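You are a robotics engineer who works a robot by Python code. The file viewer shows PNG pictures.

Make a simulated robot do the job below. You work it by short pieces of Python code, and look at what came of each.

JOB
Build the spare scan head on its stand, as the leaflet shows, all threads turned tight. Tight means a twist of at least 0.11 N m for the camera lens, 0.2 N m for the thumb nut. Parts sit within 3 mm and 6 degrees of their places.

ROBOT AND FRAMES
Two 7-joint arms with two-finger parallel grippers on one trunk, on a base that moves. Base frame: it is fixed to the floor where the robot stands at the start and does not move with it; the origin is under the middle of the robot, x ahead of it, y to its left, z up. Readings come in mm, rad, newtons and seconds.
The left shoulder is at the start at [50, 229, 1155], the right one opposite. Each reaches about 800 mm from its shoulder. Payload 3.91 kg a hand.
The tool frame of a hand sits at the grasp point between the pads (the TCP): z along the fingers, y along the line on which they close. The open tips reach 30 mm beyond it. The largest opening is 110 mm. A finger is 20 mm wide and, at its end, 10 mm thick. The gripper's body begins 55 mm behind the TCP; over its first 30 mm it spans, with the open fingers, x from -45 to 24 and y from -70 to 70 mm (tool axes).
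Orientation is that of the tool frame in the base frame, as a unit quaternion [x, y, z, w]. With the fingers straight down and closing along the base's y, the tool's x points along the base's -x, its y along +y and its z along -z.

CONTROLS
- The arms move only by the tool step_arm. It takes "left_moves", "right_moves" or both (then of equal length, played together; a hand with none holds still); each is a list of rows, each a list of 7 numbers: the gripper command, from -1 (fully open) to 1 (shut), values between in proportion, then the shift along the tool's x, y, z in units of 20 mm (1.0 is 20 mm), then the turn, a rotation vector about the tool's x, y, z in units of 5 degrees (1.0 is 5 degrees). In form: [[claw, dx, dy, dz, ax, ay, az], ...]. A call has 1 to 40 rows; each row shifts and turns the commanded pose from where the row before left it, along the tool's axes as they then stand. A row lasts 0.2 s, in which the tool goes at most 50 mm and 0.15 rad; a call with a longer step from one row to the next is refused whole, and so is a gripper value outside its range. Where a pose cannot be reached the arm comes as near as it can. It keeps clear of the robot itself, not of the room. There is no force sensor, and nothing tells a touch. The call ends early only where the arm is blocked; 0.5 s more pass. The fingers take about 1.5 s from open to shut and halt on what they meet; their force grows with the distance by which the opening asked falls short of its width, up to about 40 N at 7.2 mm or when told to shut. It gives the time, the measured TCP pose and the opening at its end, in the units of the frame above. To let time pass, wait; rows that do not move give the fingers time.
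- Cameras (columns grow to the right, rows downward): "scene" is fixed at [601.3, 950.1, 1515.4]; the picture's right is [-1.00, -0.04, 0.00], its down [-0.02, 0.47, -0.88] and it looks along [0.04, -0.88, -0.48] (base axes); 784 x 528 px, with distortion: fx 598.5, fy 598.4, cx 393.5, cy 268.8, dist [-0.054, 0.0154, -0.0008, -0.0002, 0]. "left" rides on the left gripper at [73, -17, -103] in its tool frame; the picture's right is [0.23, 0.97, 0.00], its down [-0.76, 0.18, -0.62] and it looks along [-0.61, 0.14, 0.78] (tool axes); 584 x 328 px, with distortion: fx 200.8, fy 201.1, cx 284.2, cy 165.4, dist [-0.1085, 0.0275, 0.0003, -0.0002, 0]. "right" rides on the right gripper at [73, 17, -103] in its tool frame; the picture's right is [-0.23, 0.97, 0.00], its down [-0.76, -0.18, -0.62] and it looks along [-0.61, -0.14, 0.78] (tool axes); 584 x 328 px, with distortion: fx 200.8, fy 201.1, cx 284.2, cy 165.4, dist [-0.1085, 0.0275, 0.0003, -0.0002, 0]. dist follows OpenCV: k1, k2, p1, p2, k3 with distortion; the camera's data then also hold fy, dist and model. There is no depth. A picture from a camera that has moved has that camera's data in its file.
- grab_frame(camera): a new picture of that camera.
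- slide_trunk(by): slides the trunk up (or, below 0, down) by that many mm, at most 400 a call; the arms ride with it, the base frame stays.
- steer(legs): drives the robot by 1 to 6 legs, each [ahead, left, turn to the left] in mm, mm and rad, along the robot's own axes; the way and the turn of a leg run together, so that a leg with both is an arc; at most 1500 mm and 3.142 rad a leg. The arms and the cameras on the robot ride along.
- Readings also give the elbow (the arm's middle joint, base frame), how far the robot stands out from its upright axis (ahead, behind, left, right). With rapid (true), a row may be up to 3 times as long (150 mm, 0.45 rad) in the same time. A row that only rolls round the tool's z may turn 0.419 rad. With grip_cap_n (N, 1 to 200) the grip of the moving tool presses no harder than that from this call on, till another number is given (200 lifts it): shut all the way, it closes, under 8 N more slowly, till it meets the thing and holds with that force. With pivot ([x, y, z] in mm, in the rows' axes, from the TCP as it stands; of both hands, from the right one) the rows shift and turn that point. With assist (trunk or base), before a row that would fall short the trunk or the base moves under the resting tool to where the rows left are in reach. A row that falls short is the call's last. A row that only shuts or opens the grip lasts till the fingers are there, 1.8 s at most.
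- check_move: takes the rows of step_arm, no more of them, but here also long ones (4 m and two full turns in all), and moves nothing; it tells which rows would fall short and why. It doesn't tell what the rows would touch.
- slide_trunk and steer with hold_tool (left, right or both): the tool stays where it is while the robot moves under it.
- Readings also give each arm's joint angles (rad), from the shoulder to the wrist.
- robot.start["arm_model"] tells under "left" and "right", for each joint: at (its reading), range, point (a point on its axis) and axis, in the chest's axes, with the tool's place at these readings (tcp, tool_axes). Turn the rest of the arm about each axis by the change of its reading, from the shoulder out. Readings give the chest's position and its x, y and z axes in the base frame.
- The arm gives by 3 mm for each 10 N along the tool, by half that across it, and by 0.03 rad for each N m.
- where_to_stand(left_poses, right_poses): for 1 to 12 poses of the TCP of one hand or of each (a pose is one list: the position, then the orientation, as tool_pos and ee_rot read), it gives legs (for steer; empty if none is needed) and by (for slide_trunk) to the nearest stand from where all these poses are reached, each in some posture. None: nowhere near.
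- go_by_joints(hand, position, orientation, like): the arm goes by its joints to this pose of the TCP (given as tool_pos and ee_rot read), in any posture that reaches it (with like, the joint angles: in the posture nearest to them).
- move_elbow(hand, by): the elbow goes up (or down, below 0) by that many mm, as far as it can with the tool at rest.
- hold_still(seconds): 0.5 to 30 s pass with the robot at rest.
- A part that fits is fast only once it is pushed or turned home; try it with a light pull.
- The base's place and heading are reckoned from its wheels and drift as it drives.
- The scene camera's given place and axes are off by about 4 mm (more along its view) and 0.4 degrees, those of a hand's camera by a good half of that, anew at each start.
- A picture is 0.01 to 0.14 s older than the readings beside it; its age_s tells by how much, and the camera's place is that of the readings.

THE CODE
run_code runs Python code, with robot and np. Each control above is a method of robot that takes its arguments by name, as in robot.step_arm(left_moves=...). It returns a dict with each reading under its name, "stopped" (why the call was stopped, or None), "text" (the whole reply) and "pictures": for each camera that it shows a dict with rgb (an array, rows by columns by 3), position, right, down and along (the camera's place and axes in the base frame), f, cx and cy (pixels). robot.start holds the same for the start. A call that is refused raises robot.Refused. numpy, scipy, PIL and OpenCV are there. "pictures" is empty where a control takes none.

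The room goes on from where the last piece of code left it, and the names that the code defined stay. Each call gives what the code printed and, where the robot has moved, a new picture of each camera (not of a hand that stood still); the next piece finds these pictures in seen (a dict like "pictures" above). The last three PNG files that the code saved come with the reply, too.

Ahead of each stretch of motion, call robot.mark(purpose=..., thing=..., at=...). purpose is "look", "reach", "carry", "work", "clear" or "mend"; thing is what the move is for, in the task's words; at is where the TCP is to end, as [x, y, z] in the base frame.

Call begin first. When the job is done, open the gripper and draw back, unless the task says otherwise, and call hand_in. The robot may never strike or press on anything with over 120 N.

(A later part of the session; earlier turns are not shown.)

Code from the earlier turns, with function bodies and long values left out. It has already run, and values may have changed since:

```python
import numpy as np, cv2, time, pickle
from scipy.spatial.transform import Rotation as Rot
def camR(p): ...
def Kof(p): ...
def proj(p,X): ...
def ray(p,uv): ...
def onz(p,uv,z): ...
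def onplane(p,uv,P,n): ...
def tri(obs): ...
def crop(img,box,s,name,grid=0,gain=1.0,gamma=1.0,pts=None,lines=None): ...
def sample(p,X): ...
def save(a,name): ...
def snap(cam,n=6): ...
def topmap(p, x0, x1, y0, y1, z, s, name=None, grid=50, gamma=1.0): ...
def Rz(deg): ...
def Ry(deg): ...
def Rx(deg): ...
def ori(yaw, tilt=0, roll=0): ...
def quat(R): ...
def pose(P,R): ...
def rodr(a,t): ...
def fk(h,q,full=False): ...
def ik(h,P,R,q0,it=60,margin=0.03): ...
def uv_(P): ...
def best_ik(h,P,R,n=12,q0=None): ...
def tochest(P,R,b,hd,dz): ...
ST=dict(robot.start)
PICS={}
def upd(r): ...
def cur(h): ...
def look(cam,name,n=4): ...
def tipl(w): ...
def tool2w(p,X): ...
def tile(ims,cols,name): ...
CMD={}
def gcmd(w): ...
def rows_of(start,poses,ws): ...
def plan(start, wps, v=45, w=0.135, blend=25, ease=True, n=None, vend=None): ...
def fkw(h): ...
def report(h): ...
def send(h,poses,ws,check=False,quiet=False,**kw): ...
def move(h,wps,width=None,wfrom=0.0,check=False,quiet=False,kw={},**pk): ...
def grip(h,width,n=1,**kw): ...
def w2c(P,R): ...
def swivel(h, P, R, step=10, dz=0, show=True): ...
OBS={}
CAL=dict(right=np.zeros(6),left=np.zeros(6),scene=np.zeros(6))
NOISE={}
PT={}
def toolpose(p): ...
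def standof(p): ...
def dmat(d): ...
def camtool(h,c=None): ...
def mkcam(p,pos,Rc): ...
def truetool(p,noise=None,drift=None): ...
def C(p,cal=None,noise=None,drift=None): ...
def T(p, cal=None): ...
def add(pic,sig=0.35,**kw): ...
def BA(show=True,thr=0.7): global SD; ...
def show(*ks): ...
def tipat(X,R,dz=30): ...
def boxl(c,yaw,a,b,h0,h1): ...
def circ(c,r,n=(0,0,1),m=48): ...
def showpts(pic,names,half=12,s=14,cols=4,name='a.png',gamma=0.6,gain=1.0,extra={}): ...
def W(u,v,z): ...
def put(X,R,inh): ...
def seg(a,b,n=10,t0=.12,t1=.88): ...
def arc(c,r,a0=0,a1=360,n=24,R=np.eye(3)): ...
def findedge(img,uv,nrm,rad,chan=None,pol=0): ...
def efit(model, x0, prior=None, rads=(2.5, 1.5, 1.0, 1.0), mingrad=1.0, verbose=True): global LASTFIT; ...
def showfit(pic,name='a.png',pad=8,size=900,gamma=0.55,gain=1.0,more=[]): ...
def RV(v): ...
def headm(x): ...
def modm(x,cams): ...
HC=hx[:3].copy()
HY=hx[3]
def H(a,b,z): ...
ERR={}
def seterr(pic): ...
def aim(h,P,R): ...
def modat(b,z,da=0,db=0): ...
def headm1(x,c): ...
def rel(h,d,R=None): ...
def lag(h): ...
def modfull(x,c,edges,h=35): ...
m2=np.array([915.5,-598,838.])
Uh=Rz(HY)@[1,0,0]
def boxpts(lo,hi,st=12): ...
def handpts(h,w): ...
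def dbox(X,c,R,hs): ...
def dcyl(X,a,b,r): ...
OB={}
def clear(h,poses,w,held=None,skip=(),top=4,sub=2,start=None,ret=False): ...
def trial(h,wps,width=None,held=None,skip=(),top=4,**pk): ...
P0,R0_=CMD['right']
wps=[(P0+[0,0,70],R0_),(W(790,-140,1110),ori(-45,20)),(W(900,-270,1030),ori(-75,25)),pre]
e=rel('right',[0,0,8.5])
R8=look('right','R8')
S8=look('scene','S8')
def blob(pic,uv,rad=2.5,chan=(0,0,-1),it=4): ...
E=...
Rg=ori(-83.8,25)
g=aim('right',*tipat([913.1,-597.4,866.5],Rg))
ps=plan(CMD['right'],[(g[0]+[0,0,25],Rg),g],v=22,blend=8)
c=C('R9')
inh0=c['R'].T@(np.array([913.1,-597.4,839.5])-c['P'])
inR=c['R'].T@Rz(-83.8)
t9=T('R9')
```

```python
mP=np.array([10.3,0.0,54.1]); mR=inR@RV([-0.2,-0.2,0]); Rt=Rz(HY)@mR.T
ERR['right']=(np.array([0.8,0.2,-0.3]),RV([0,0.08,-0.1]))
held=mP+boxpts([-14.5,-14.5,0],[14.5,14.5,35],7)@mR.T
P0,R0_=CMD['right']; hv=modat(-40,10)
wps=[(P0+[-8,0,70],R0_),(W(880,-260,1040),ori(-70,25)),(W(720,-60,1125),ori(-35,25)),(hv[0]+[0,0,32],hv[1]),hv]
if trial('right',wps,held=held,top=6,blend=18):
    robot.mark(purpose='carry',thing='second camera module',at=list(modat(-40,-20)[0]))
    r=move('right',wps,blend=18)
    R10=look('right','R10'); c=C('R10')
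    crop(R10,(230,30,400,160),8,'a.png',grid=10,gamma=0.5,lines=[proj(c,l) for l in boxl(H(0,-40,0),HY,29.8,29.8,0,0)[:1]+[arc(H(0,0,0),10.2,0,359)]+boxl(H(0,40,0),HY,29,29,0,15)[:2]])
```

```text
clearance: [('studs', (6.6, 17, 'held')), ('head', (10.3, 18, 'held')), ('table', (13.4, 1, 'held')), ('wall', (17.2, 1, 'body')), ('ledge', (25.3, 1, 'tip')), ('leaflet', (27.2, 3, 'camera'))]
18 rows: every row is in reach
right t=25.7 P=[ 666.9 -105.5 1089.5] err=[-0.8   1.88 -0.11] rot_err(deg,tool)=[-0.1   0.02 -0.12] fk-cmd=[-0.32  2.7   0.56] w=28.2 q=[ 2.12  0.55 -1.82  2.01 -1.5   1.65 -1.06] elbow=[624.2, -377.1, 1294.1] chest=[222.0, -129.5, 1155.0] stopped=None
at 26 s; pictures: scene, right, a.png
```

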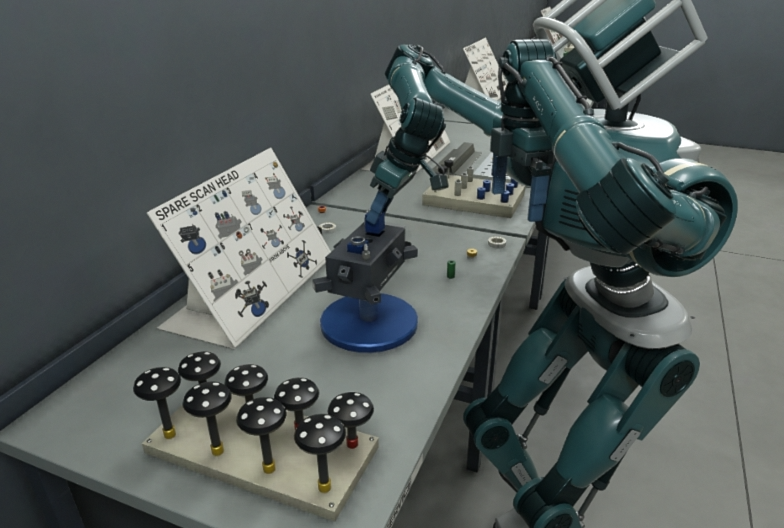

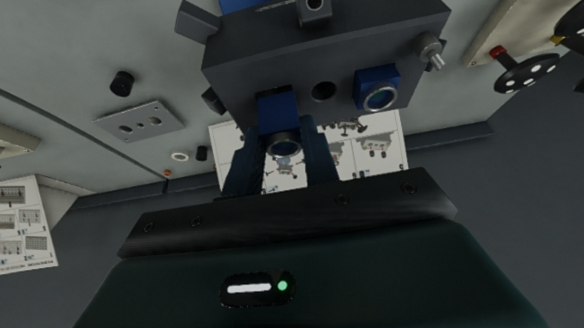

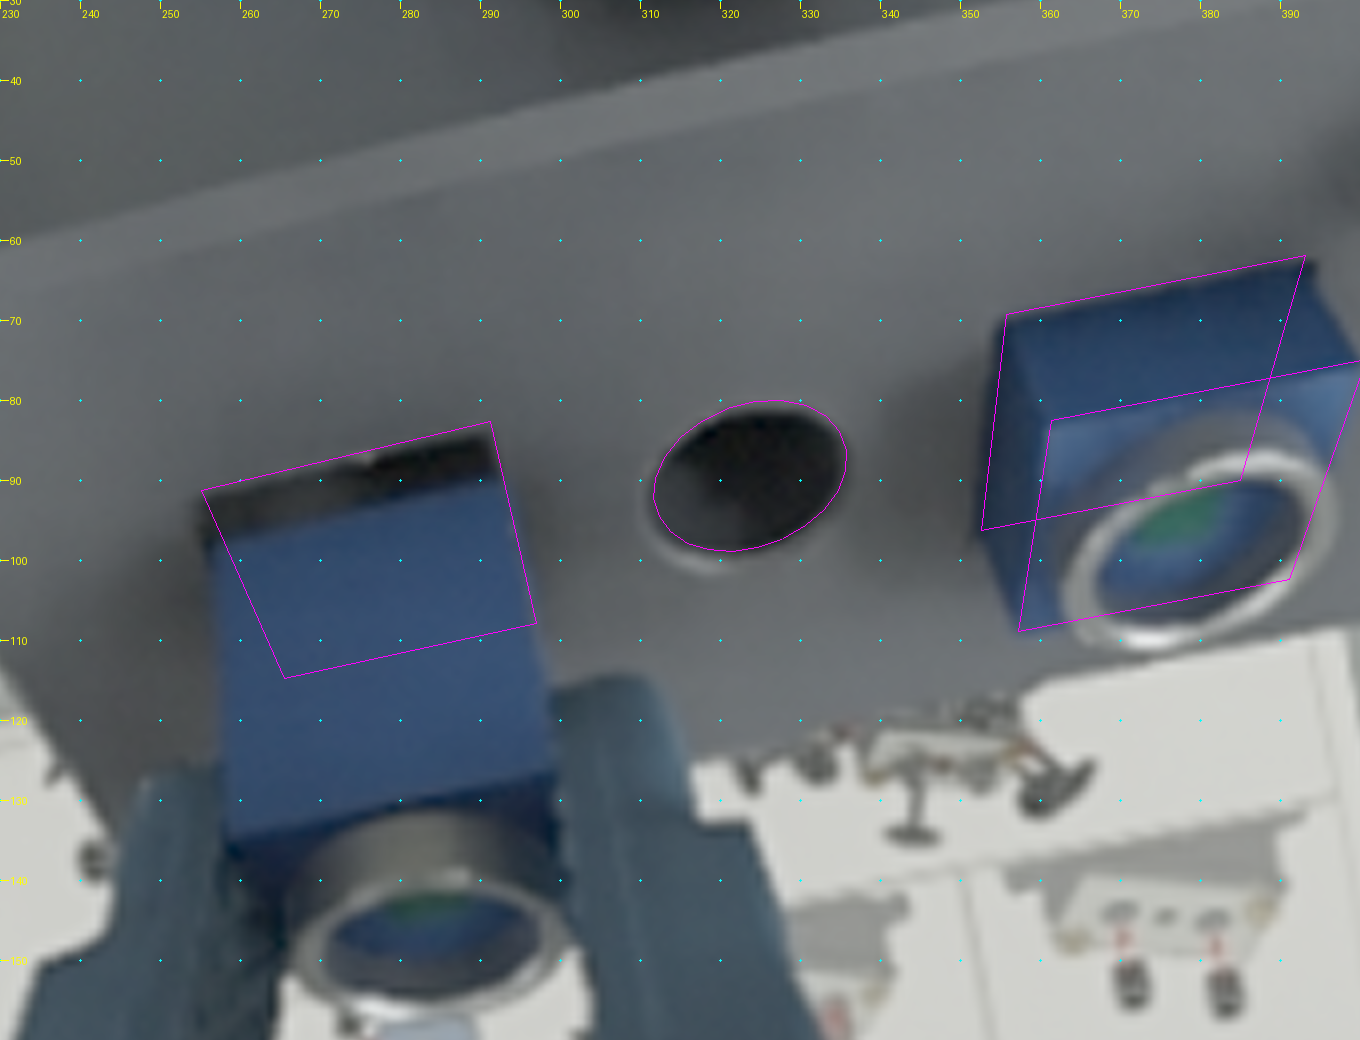

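```python
add('R10',p1a=(254.9,91.6),p1b=(291,83.8),hole=(323.4,90.6),cap=(167.7,174.5),ring2=(179.3,156.8))
ims=[]
c=C('R10')
showpts('R10',['p1a','p1b','hole','studL','sockN','cap','ring2','plate'],half=16,s=11,gamma=0.5)
def headm2(x,c):
    R=Rz(x[3]); o=x[:3]; k=lambda i,j,b,a=14.9,z=0:o+R@[i*a,b+j*a,z]
    return [(c,seg(k(-1,-1,-40),k(-1,1,-40),14)),(c,seg(k(-1,-1,-40),k(1,-1,-40),4,.06,.17)),(c,seg(k(-1,1,-40),k(1,1,-40),4,.06,.2)),
            (c,seg(k(-1,-1,40),k(-1,1,40),14)),(c,seg(k(-1,-1,40),k(1,-1,40),10)),(c,arc(o,x[4],n=24))]
h10=efit(lambda x:headm2(x,c),np.r_[HC,HY,10.0],prior=[1,1,.7,.3,.5]); a=showfit('R10',None,size=1000)
t10=T('R10')
mx=efit(lambda x:modm(x,[t10]),np.r_[mP,0,0,0,29,35],prior=[1,1,.3,1,.4,1,.1,.2]); b=showfit('R10',None,size=500); tile([a,b],1,'b.png')
mP=mx[:3]
print('module bottom in head frame',Rz(-h10[3])@(c['P']+c['R']@mP-h10[:3]),np.degrees(Rot.from_matrix(Rz(-h10[3])@c['R']@inR@RV(mx[3:6])).as_rotvec()))
```

```text
fit [ 695.86  -74.81 1024.64  -19.03   10.41] sd [0.33 0.07 0.36 0.07 0.08]
  per-curve mean/rms/used [(-0.0, 0.17, 14), (0.65, 0.0, 1), (-0.12, 0.05, 4), (-0.1, 0.1, 14), (0.2, 0.16, 10), (0.03, 0.29, 24)]
fit [10.68  0.11 54.02  0.12 -0.17  0.4  29.11 34.94] sd [0.14 0.22 0.3  0.41 0.32 0.57 0.13 0.16]
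  per-curve mean/rms/used [(-0.01, 0.11, 14), (0.11, 0.32, 10), (-0.15, 0.4, 10), (-0.0, 0.09, 10)]
module bottom in head frame [ -3.95 -38.09  11.17] [ 0.33 -0.06  0.52]
at 26 s; pictures: a.png, b.png
```

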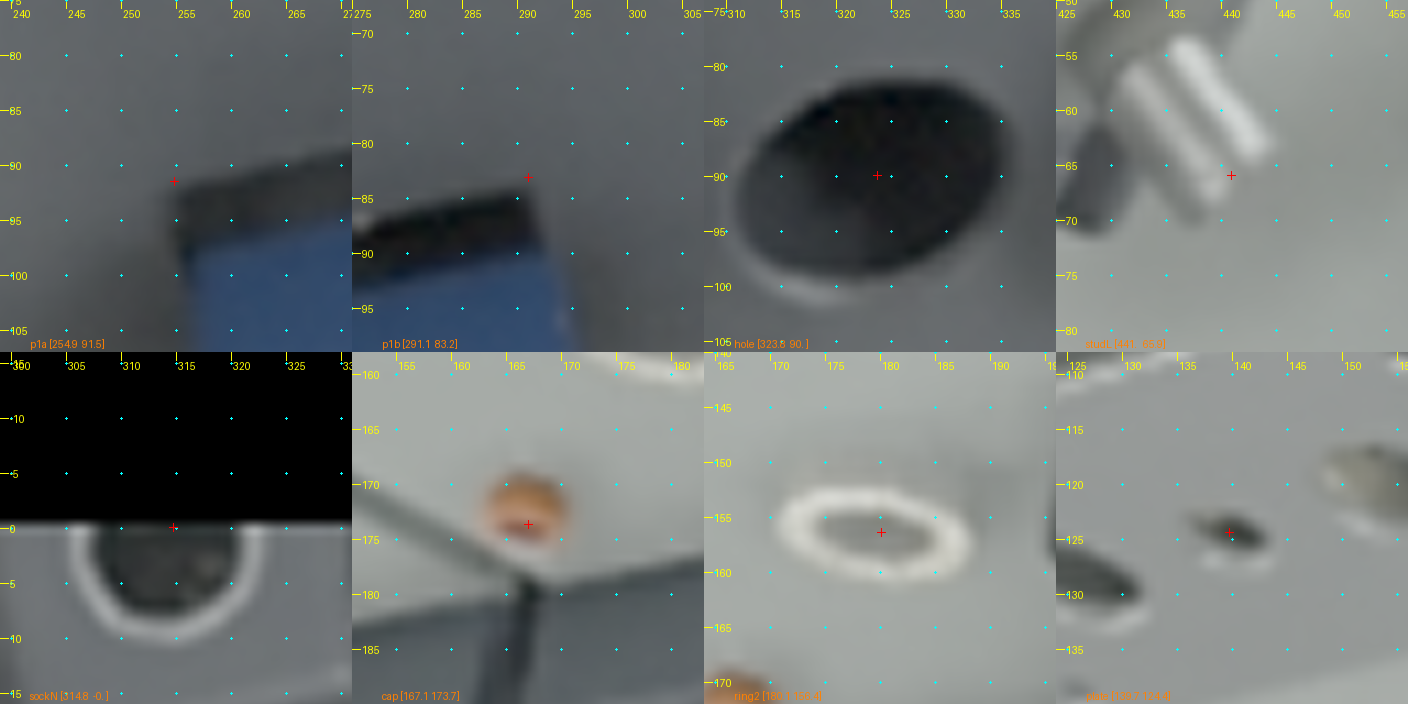

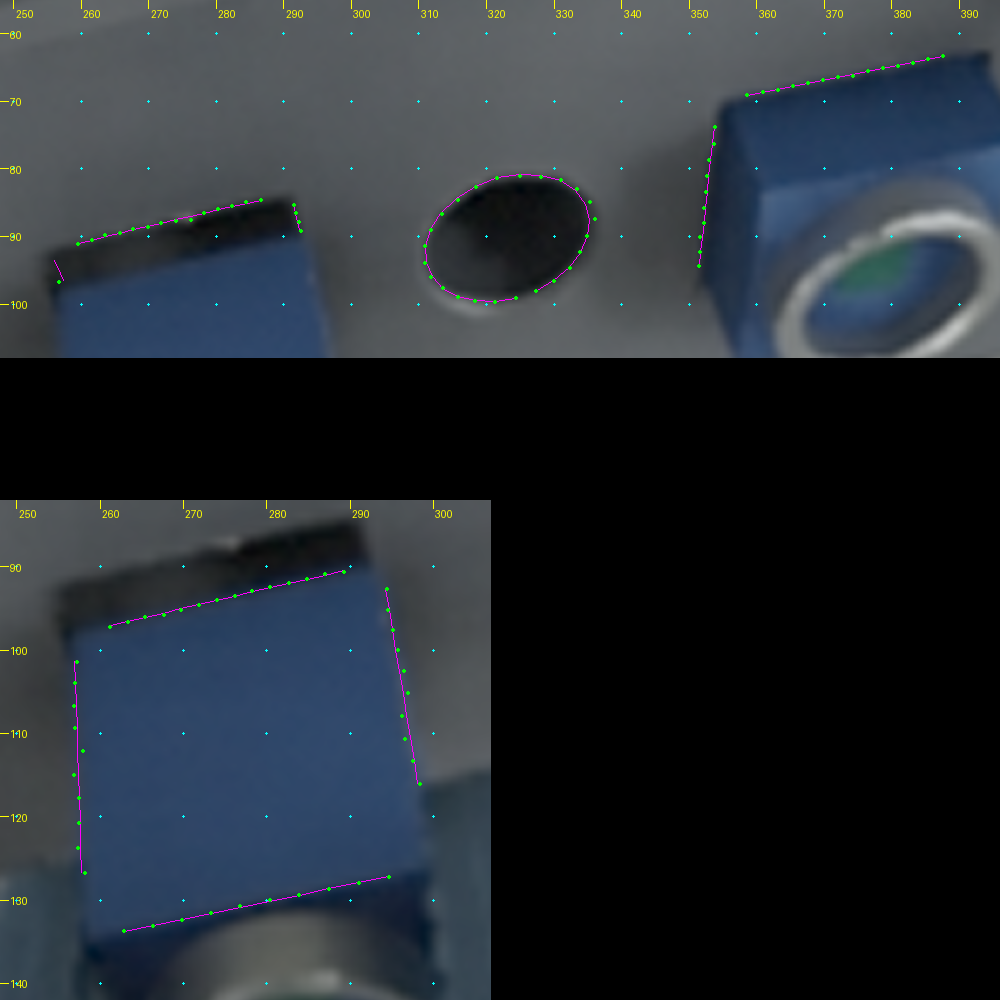

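```python
del OBS['cap']['R10']; add('R10',p1a=(254.2,92.2),p1b=(291.2,83.6),ring2=(179.5,156.6),cap=(166.7,175))
BA(show=False); show('hole','p1a','p1b'); print(NOISE['R10'],CAL['right']); c=C('R10')
h10=efit(lambda x:headm2(x,c)[:4]+headm2(x,c)[5:],np.r_[PT['hole'],HY,10.2],prior=[1,1,.1,.3,.2])
t10=T('R10'); mx=efit(lambda x:modm(x,[t10]),np.r_[mP,0,0,0,29,35],prior=[1,1,.3,1,.4,1,.1,.2]); mP=mx[:3]
o=Rz(-h10[3])@(c['P']+c['R']@mP-h10[:3]); print(o)
d=Rz(HY)@(np.array([0,-40,1.8])-o); print(d)
r=move('right',[rel('right',d)],v=6,ease=False)
R11=look('right','R11')
crop(R11,(240,70,345,135),13,'a.png',grid=5,gamma=0.5)
```

```text
hole [ 693.75  -73.87 1026.58] uv [678.61 161.94] sd [0.6  0.43 0.65]
p1a [ 661.79 -121.19 1026.57] uv [664.29 106.67] sd [0.54 0.48 0.65]
p1b [ 671.78  -92.8  1026.57] uv [664.23 136.77] sd [0.56 0.45 0.65]
[ 0.02  0.19 -0.27  0.04  0.01  0.02] [ 0.31  0.71  0.1  -0.12 -0.1  -0.03]
fit [ 693.94  -74.07 1026.56  -19.05   10.29] sd [0.11 0.11 0.1  0.07 0.07]
  per-curve mean/rms/used [(0.01, 0.17, 14), (0.54, 0.0, 1), (-0.36, 0.04, 4), (0.0, 0.1, 14), (-0.02, 0.26, 24)]
fit [10.73  0.06 53.93  0.1  -0.16  0.46 29.11 34.93] sd [0.14 0.22 0.3  0.42 0.32 0.57 0.13 0.16]
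  per-curve mean/rms/used [(-0.01, 0.11, 14), (0.14, 0.31, 10), (-0.13, 0.4, 10), (-0.02, 0.07, 10)]
[ -2.02 -37.98   9.05]
[ 1.25 -2.57 -7.25]
right t=26.5 P=[ 668.3 -107.9 1082.9] err=[-0.65  2.05  0.53] rot_err(deg,tool)=[-0.19  0.15 -0.1 ] fk-cmd=[-0.45  2.    0.68] w=28.2 q=[ 2.11  0.56 -1.83  2.02 -1.52  1.64 -1.06] elbow=[623.6, -379.3, 1291.7] chest=[221.8, -129.3, 1155.0] stopped=None
at 26 s; pictures: scene, right, a.png
```

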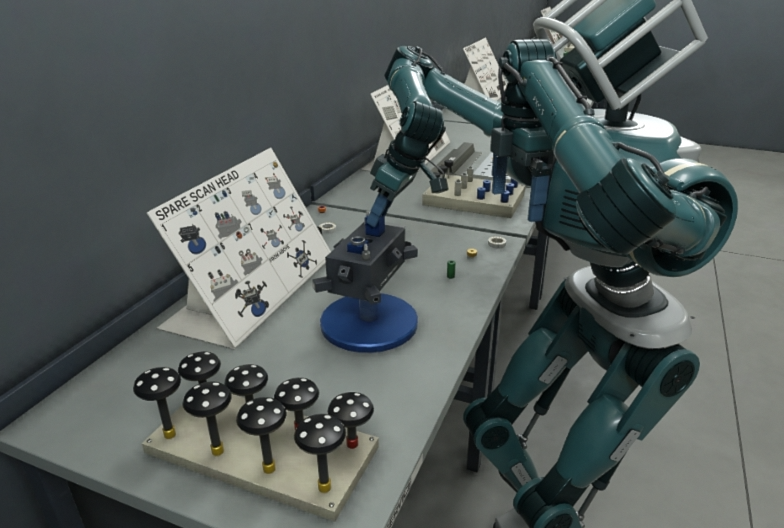

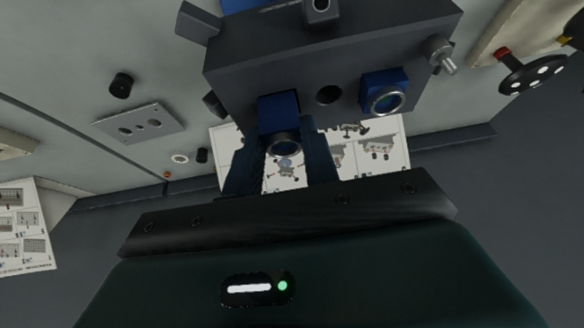

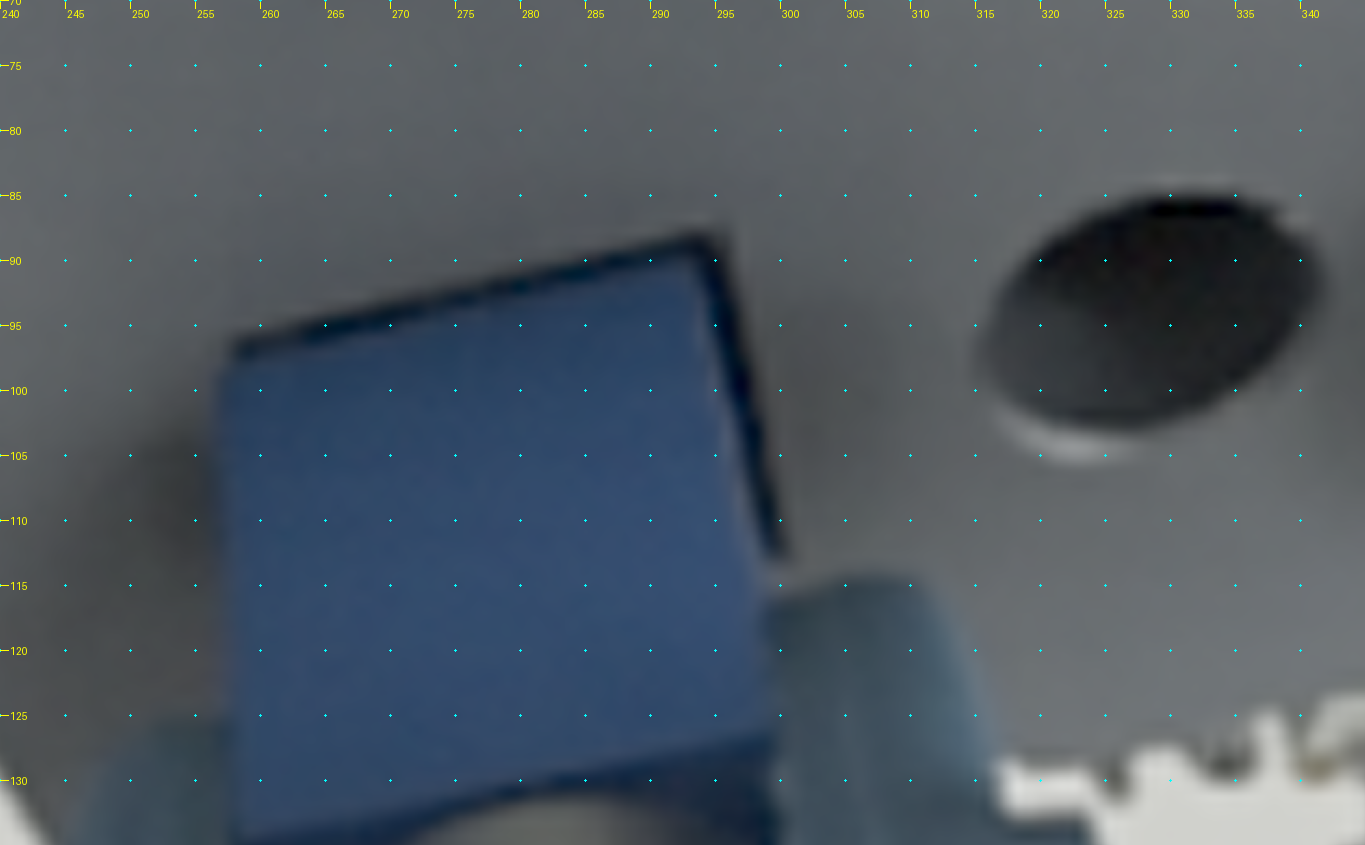

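```python
def hd(a,b,z): return Rz(HY)@np.array([a,b,z],float)
def zlag(h): 
    a,b=lag(h); return (a+b)/2
z0=zlag('right')
p0=CMD['right'][0]; R_=CMD['right'][1]
r=send('right',[(p0+hd(0,0.8,-0.5),R_),(p0+hd(0,0.8,-3.5),R_),(p0+hd(0,0.8,-7),R_)],[0]*3)
print(zlag('right')-z0)
if (zlag('right')-z0)[2]<2.2:
    r=move('right',[rel('right',[0,0,-20.5])],v=7); print(zlag('right')-z0)
R12=look('right','R12'); c=C('R12')
print('module bottom in head frame',Rz(-HY)@(c['P']+c['R']@mP-PT['hole']))
crop(R12,(230,70,440,180),6.5,'a.png',grid=10,gamma=0.5)
```

```text
right t=27.3 P=[ 669.3 -106.6 1075.5] err=[0.09 2.6  0.13] rot_err(deg,tool)=[-0.08  0.13 -0.12] fk-cmd=[-0.78  1.84  0.75] w=28.2 q=[ 2.1   0.56 -1.83  2.03 -1.53  1.63 -1.04] elbow=[628.5, -379.4, 1286.5] chest=[222.2, -129.3, 1154.9] stopped=None
[ 0.2   0.2  -0.16]
right t=28.5 P=[ 668.5 -108.  1061.3] err=[-0.71  1.2   6.43] rot_err(deg,tool)=[ 0.07 -0.12  0.21] fk-cmd=[-1.48  2.44  6.27] w=28.2 q=[ 2.07  0.56 -1.85  2.04 -1.57  1.61 -1.02] elbow=[629.4, -375.0, 1278.8] chest=[221.1, -129.0, 1154.2] stopped=None
[-0.55 -0.21  5.75]
module bottom in head frame [  0.4  -39.72 -18.62]
at 29 s; pictures: scene, right, a.png
```

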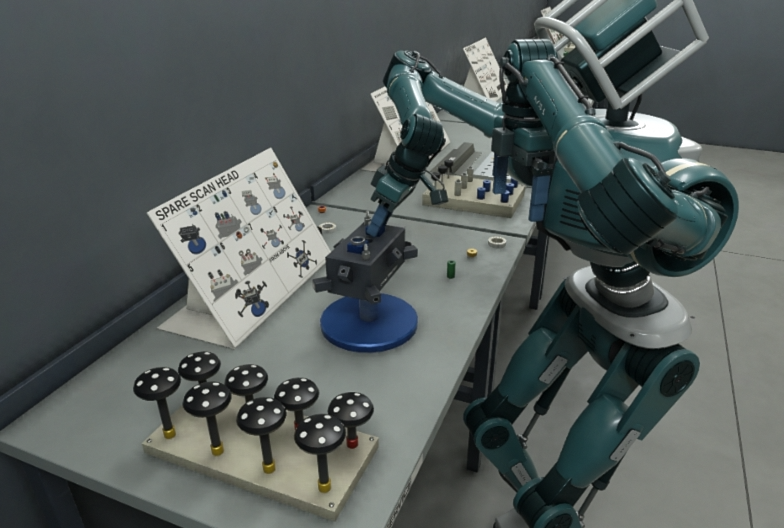

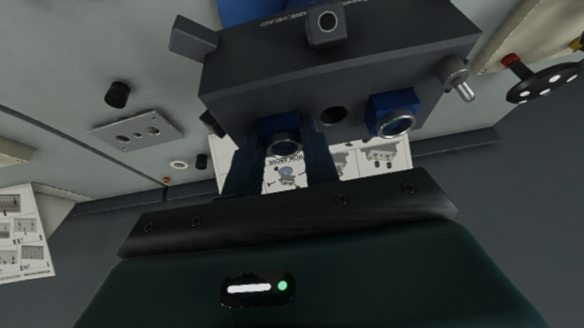

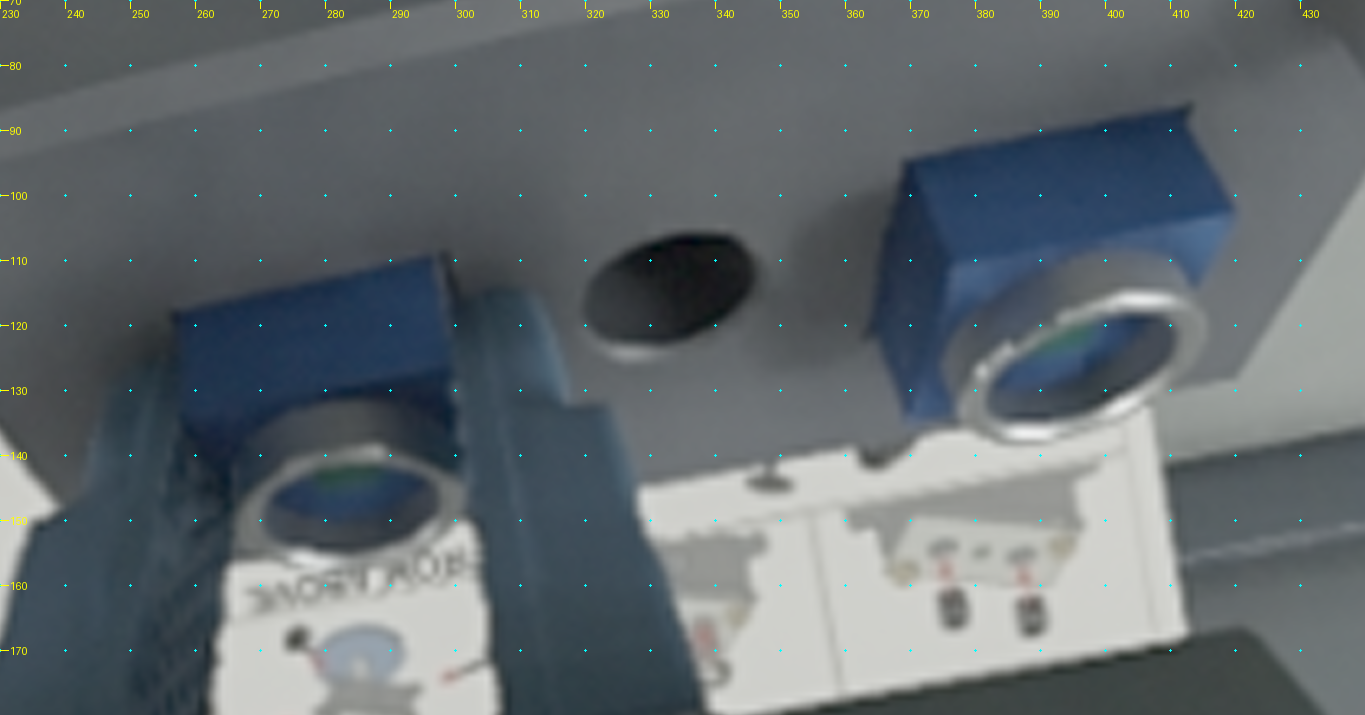

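```python
c=C('R12')
for nm,b,t in(('m1',[(369,94.5),(413.5,85.5)],[(376,110.5),(420,102)]),('m2',[(256.5,118),(298,109)],[(258,135.3),(299,127.5)])):
    B=onz(c,b,PT['hole'][2]); Tt=onplane(c,t,B.mean(0)+Uh*0.4,Uh); print(nm,(B-PT['hole'])@Rz(HY),Tt[:,2]-PT['hole'][2])
show('laser','nut1','ring1','plate')
showpts('R5',['laser'],half=30,s=10,cols=1)
for nm,P,R in(('laser',[520,-282,898],ori(-109)),('nut1',[464,-390,872],ori(-109)),('ring1',[394,-461,872],ori(-109)),('plate',[704,-469,872],ori(-109)),('head',[694,-74,1075],ori(-109))):
    for dz in(60,125):
        o=swivel('right',P,R,dz=dz,show=False); o=[x for x in o if x[2][5]>0 and 0<x[0]<170]
        o.sort(key=lambda x:-x[1]); print(nm,dz,[(round(x[0]),round(x[1],2),x[2]) for x in o[:2]])
```

```text
m1 [[-12.74  25.55   0.  ]
 [-13.22  56.61   0.  ]] [14.58 14.41]
m2 [[-13.09 -55.62   0.  ]
 [-12.85 -24.75   0.  ]] [15.27 15.95]
laser [ 519.96 -281.66  877.63] uv [584.15 -91.94] sd [0.75 0.9  1.19]
nut1 [ 464.   -390.23  852.51] uv [ 567.65 -212.96] sd [1.06 1.63 1.22]
ring1 [ 393.93 -460.12  850.49] uv [ 524.93 -302.23] sd [1.06 1.51 0.58]
plate [ 703.61 -468.74  855.83] uv [ 819.72 -206.98] sd [0.92 1.43 1.64]
laser 60 []
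laser 125 [(121, np.float64(0.12), array([-0.27,  0.89, -0.4 ,  2.4 , -2.52,  1.65, -0.04])), (117, np.float64(0.12), array([-0.23,  0.94, -0.46,  2.4 , -2.49,  1.61,  0.01]))]
nut1 60 []
nut1 125 [(43, np.float64(0.1), array([-0.45,  1.59, -0.77,  2.42, -2.67,  0.88,  0.4 ])), (132, np.float64(0.1), array([-0.85,  0.18,  0.37,  2.42, -2.75,  1.62, -0.98]))]
ring1 60 []
ring1 125 [(126, np.float64(0.12), array([-0.86, -0.27,  0.84,  2.39, -2.68,  1.6 , -1.63])), (124, np.float64(0.12), array([-0.88, -0.26,  0.82,  2.39, -2.67,  1.59, -1.61]))]
plate 60 [(71, np.float64(0.72), array([-0.01,  1.56, -0.49,  1.8 , -1.7 ,  1.09, -0.61])), (71, np.float64(0.72), array([ 0.08,  1.57, -0.58,  1.8 , -1.7 ,  1.09, -0.61]))]
plate 125 [(82, np.float64(0.85), array([-0.09,  1.32, -0.39,  1.67, -1.89,  1.14, -0.67])), (67, np.float64(0.85), array([ 0.69,  1.45, -1.33,  1.67, -1.75,  0.95, -0.61]))]
head 60 [(69, np.float64(0.62), array([ 1.98,  0.53, -1.95,  1.72, -1.24,  1.37,  0.21])), (72, np.float64(0.59), array([ 1.93,  0.55, -1.89,  1.72, -1.28,  1.41,  0.23]))]
head 125 [(87, np.float64(0.51), array([ 1.6 ,  0.58, -1.65,  1.73, -1.56,  1.5 ,  0.27])), (64, np.float64(0.48), array([ 1.93,  0.49, -2.09,  1.73, -1.29,  1.2 ,  0.23]))]
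at 29 s; pictures: a.png
```

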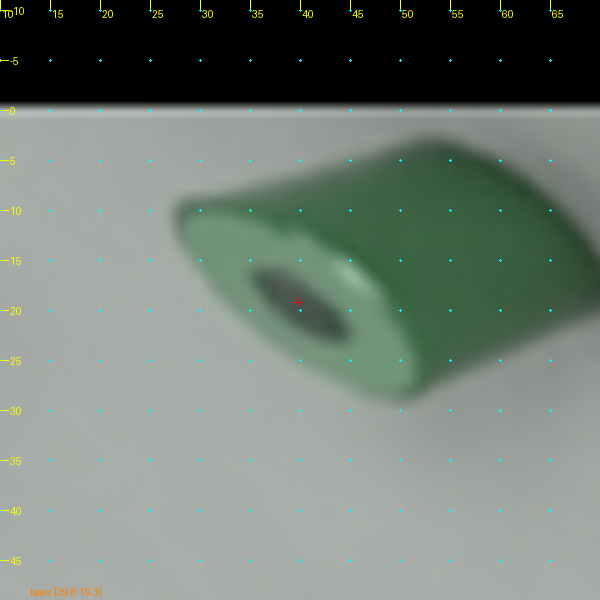

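```python
P0,R0_=CMD['right']
def emu(h,wps,shift):
    ps=plan(CMD[h],[(np.array(P,float)-shift,R) for P,R in wps]); return send(h,ps,[44]*len(ps),check=True)
sh=np.array([0,0,125.])
for yaw in(-109,-60,-19):
    Rg=ori(yaw); print('trunk up',yaw)
    emu('right',[([610,-260,1060],ori((yaw-19)/2,8)),([545,-282,945],Rg),([520,-282,898],Rg)],sh)
for back,dz in((110,0),(110,60),(80,125)):
    sh=-back*Uh+[0,0,dz]; print('back',back,dz)
    Rg=ori(-109)
    emu('right',[(P0+sh+[0,0,70],R0_),([560,-270,1040],ori(-80,8)),([520,-282,950],Rg),([520,-282,898],Rg),([520,-282,950],Rg),([640,-200,1130],Rg),([694,-74,1120],Rg),([694,-74,1070],Rg)],sh)
```

```text
trunk up -109
15 rows: every row is in reach
trunk up -60
10 rows: every row is in reach
trunk up -19
10 rows: every row is in reach
back 110 0
25 rows: every row is in reach
back 110 60
25 rows: every row is in reach
back 80 125
25 rows: every row is in reach
at 29 s; pictures: scene
```

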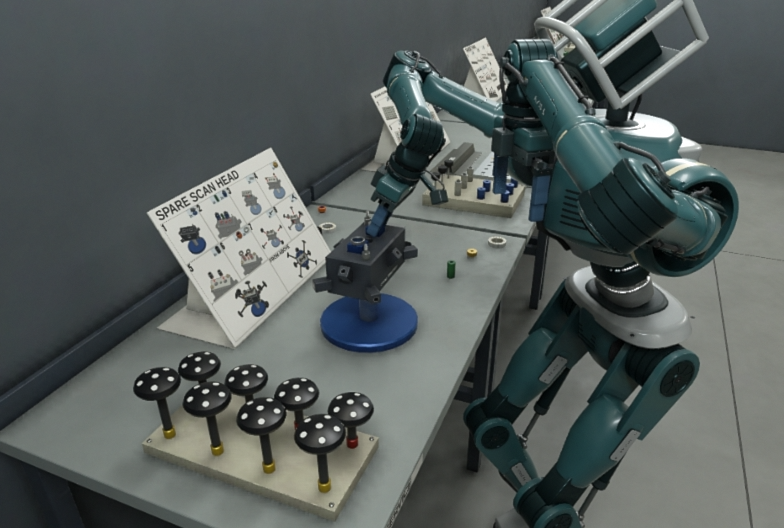

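```python
sh=np.array([0,0,125.]); Rg=ori(-109)
print('laser'); emu('right',[([610,-260,1060],ori(-70,8)),([535,-282,945],Rg),([520,-282,898],Rg),([521,-282,925],Rg),([600,-250,1010],Rg),([660,-170,1130],Rg),([694,-74,1120],Rg),([694,-74,1070],Rg)],sh)
for yaw in(-109,-60):
  Rg=ori(yaw)
  print('nut'); emu('right',[([620,-300,1060],ori(-70,8)),([490,-400,930],Rg),([464,-390,872],Rg),([468,-392,900],Rg),([600,-330,1010],Rg),([660,-200,1130],Rg),([700,-150,1120],Rg),([700,-150,1070],Rg)],sh)
  print('ring'); emu('right',[([620,-330,1060],ori(-70,8)),([430,-480,930],Rg),([394,-460,872],Rg),([400,-464,900],Rg),([600,-400,1010],Rg),([660,-200,1130],Rg),([680,-110,1120],Rg),([680,-110,1070],Rg)],sh)
```

```text
laser
23 rows: every row is in reach
nut
25 rows: right hand would fall short: row 11, 12 (row 11: joint 4 at its end (1 is at the shoulder); short by 41.0 mm and 0.14 rad; another posture of the arm reaches the last pose; with assist the robot looks for a place from which the rows are in reach)
ring
29 rows: right hand would fall short: row 10, 11, 12, 14, 15 (row 10: joint 4 at its end (1 is at the shoulder); short by 46.0 mm and 0.105 rad; another posture of the arm reaches the last pose; with assist the robot looks for a place from which the rows are in reach)
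nut
24 rows: right hand would fall short: row 10, 11 (row 10: joint 4 at its end (1 is at the shoulder); short by 35.0 mm and 0.035 rad; another posture of the arm reaches the last pose; with assist the robot looks for a place from which the rows are in reach)
ring
29 rows: right hand would fall short: row 9, 10, 11, 12, 13, 14 (row 9: joint 4 at its end (1 is at the shoulder); short by 9.0 mm and 0.0 rad; another posture of the arm reaches the last pose; with assist the robot looks for a place from which the rows are in reach)
at 29 s; pictures: scene
```

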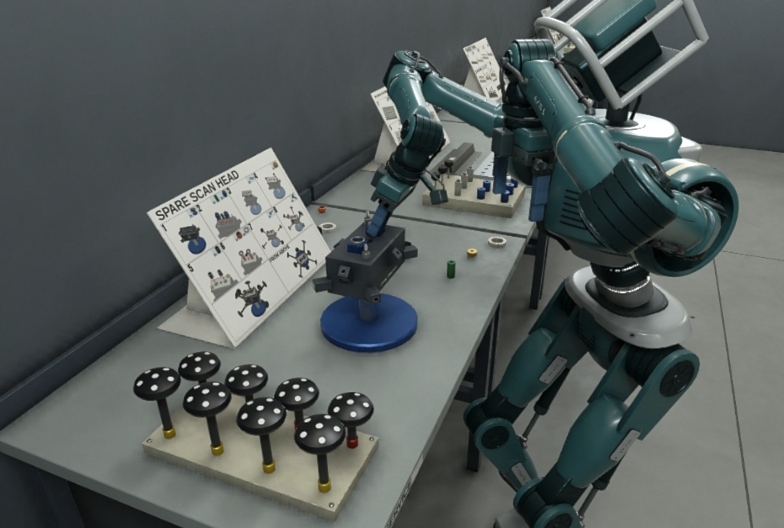

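```python
for back in(130,160):
  sh=-back*Uh; print('BACK',back); st=(P0+sh+[0,0,70],R0_)
  Rg=ori(-109)
  print('laser'); emu('right',[st,([540,-250,1020],ori(-85,6)),([520,-282,950],Rg),([520,-282,898],Rg),([520,-282,950],Rg),([620,-210,1120],Rg),([694,-74,1120],Rg),([694,-74,1070],Rg)],sh)
  print('plate'); emu('right',[st,([680,-380,1050],Rg),([704,-469,950],Rg),([704,-469,872],Rg),([704,-469,950],Rg),([694,-300,1120],Rg),([694,-74,1120],Rg),([694,-74,1070],Rg)],sh)
  for yaw in(-109,-40):
    Rg=ori(yaw)
    print('nut',yaw); emu('right',[st,([520,-300,1030],Rg),([464,-390,940],Rg),([464,-390,872],Rg),([464,-390,930],Rg),([600,-200,1110],Rg),([689,2,1120],Rg),([689,2,1070],Rg)],sh)
```

```text
BACK 130
laser
25 rows: every row is in reach
plate
31 rows: every row is in reach
nut -109
31 rows: every row is in reach
nut -40
25 rows: every row is in reach
BACK 160
laser
25 rows: every row is in reach
plate
31 rows: every row is in reach
nut -109
31 rows: every row is in reach
nut -40
25 rows: every row is in reach
at 29 s; pictures: scene
```

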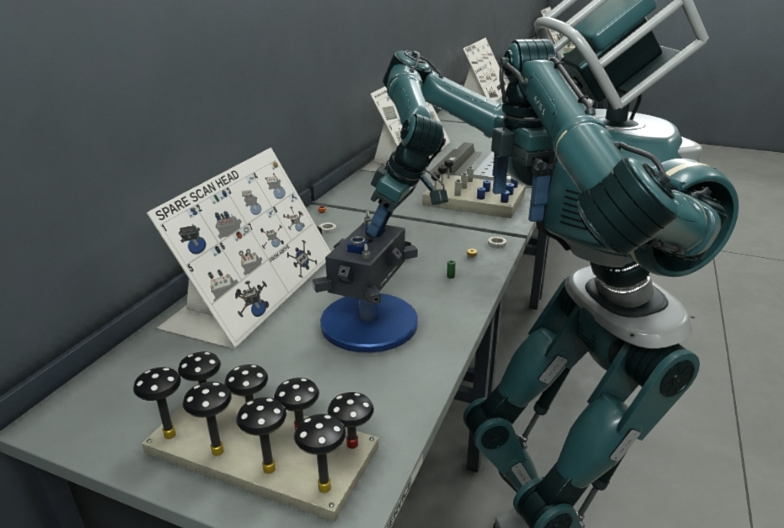

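```python
robot.mark(purpose='clear',thing='second camera module',at=list(P0+[0,0,50]))
e=rel('right',[0,0,5.5]); ps=plan(e,[(e[0]+[0,0,10]-e[1][:,2]*35,e[1])],v=30)
r=send('right',[e,e]+ps,[0,44]+[44]*len(ps))
def drive(dx,dy,dth=0.0):
    b0=np.array(ST['robot x, y, heading']); d=(Rz(-np.degrees(b0[2]))@[dx,dy,0])[:2]; th=dth
    if abs(th)>1e-6: d=np.linalg.solve(np.array([[np.sin(th),-(1-np.cos(th))],[1-np.cos(th),np.sin(th)]])/th,d)
    r=upd(robot.steer(legs=[[float(d[0]),float(d[1]),float(th)]])); print(r['text']); return r
CURSTAND=[1]
_look=look
def look(cam,name,n=4):
    p=_look(cam,name,n); p['stand']=CURSTAND[0]; return p
robot.mark(purpose='reach',thing='laser module',at=[520,-282,898])
r=drive(*(-130*Uh[:2])); CURSTAND[0]=2
R13=look('right','R13'); L13=look('left','L13')
CMD['right']=toolpose(R13); CMD['left']=toolpose(L13)
showpts('R13',['hole','studL','studR','sockN','cap','ring2','plate','lfBL'],half=16,s=11,gamma=0.5)
```

```text
right t=30.2 P=[ 655.8 -104.  1101.8] err=[ 0.55  0.39 -0.3 ] rot_err(deg,tool)=[ 0.   -0.22 -0.02] fk-cmd=[0.43 0.43 0.3 ] w=44.2 q=[ 2.15  0.54 -1.79  2.02 -1.46  1.67 -1.04] elbow=[617.5, -372.9, 1305.5] chest=[222.2, -130.4, 1154.4] stopped=None
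t: 31.9
left_tool_pos: [317.3, 99.9, 1190.0]
left_ee_rot: [-0.183, 0.983, 0.001, 0.0]
left_width: 109.9
left_joint angles: [1.986, 0.553, -1.157, 2.084, 2.224, -1.899, 1.719]
left_elbow: [241.3, 370.3, 1272.9]
right_tool_pos: [530.5, -62.0, 1100.9]
right_ee_rot: [0.162, 0.963, -0.036, 0.212]
right_width: 44.2
right_joint angles: [2.152, 0.538, -1.794, 2.025, -1.461, 1.665, -1.037]
right_elbow: [497.1, -334.0, 1302.8]
trunk travel left (down, up): [-375.0, 128.0]
robot x, y, heading: [102.2, -87.4, 0.368]
stands out: [450.0, 295.0, 444.0, 433.0]
chest position: [98.9, -88.0, 1154.2]
chest axes: [[0.9338, 0.3578, 0.0003], [-0.3578, 0.9338, -0.0003], [-0.0003, 0.0002, 1.0]]
at 32 s; pictures: scene, right, left, a.png
```

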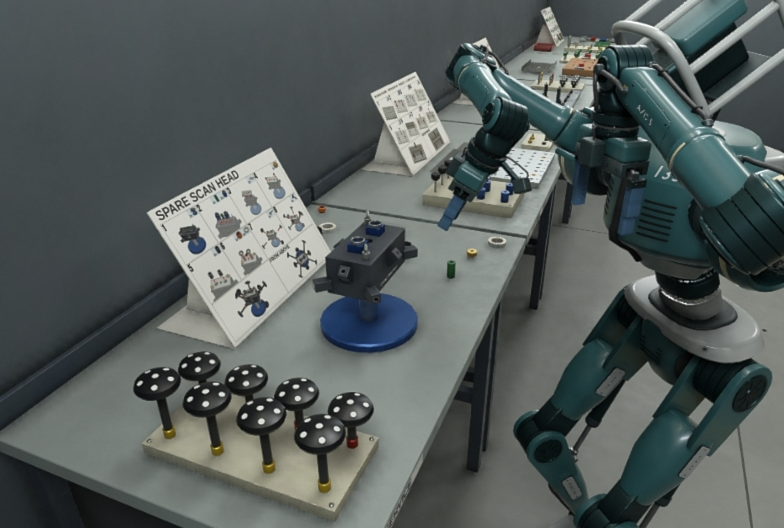

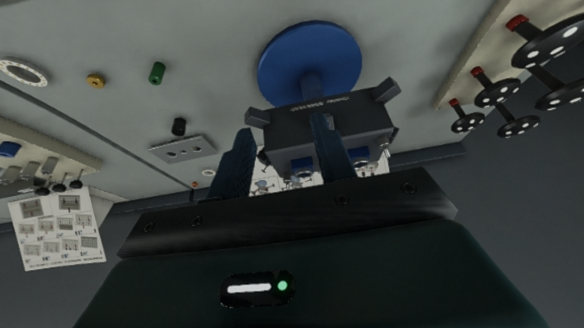

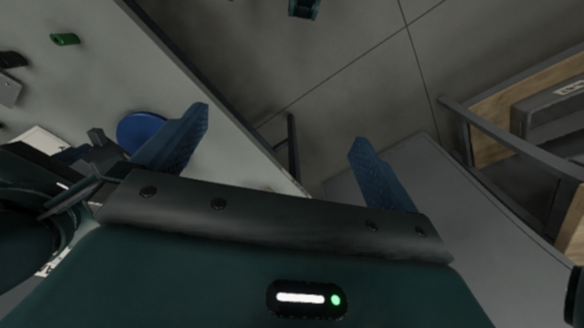

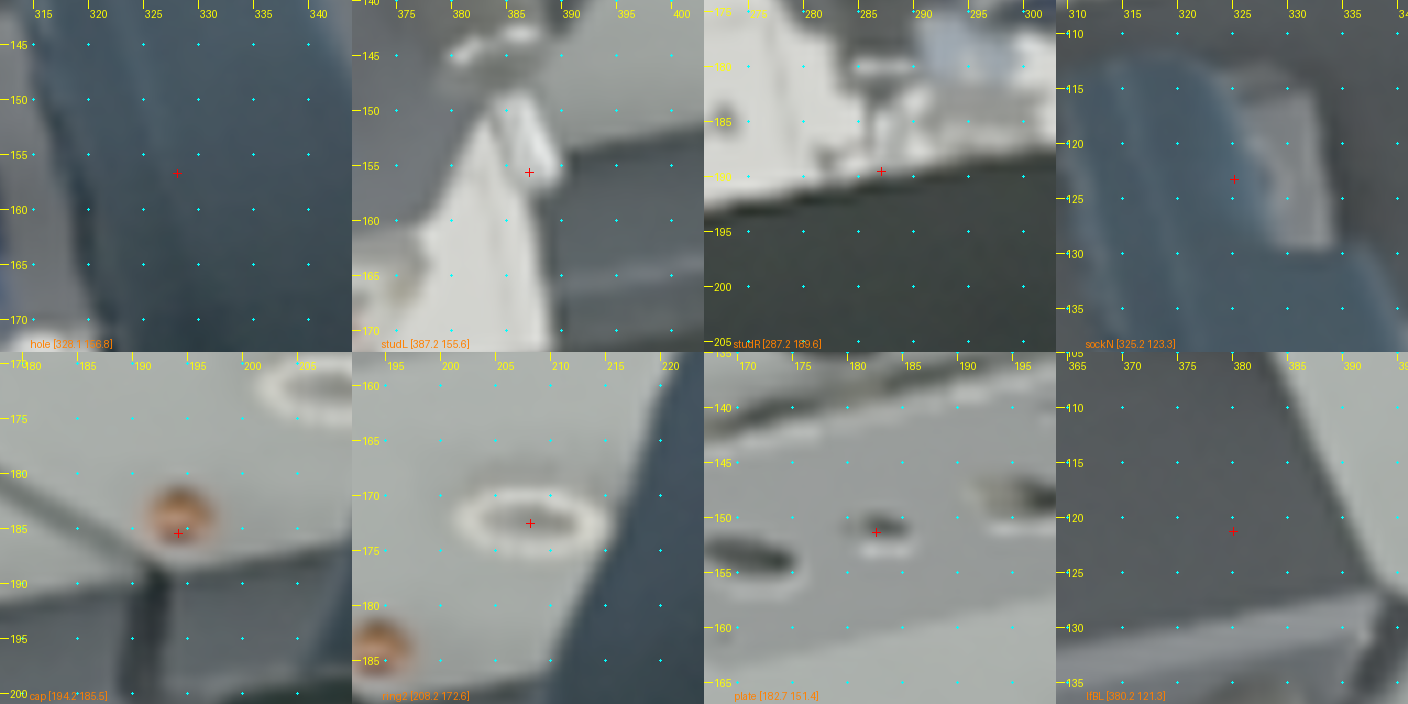

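```python
showpts('R13',['laser','nut1','ring1'],half=28,s=8,cols=3,gamma=0.6)
crop(R13,(140,110,225,172),14,'b.png',grid=5,gamma=0.7)
```

```text
at 32 s; pictures: a.png, b.png
```

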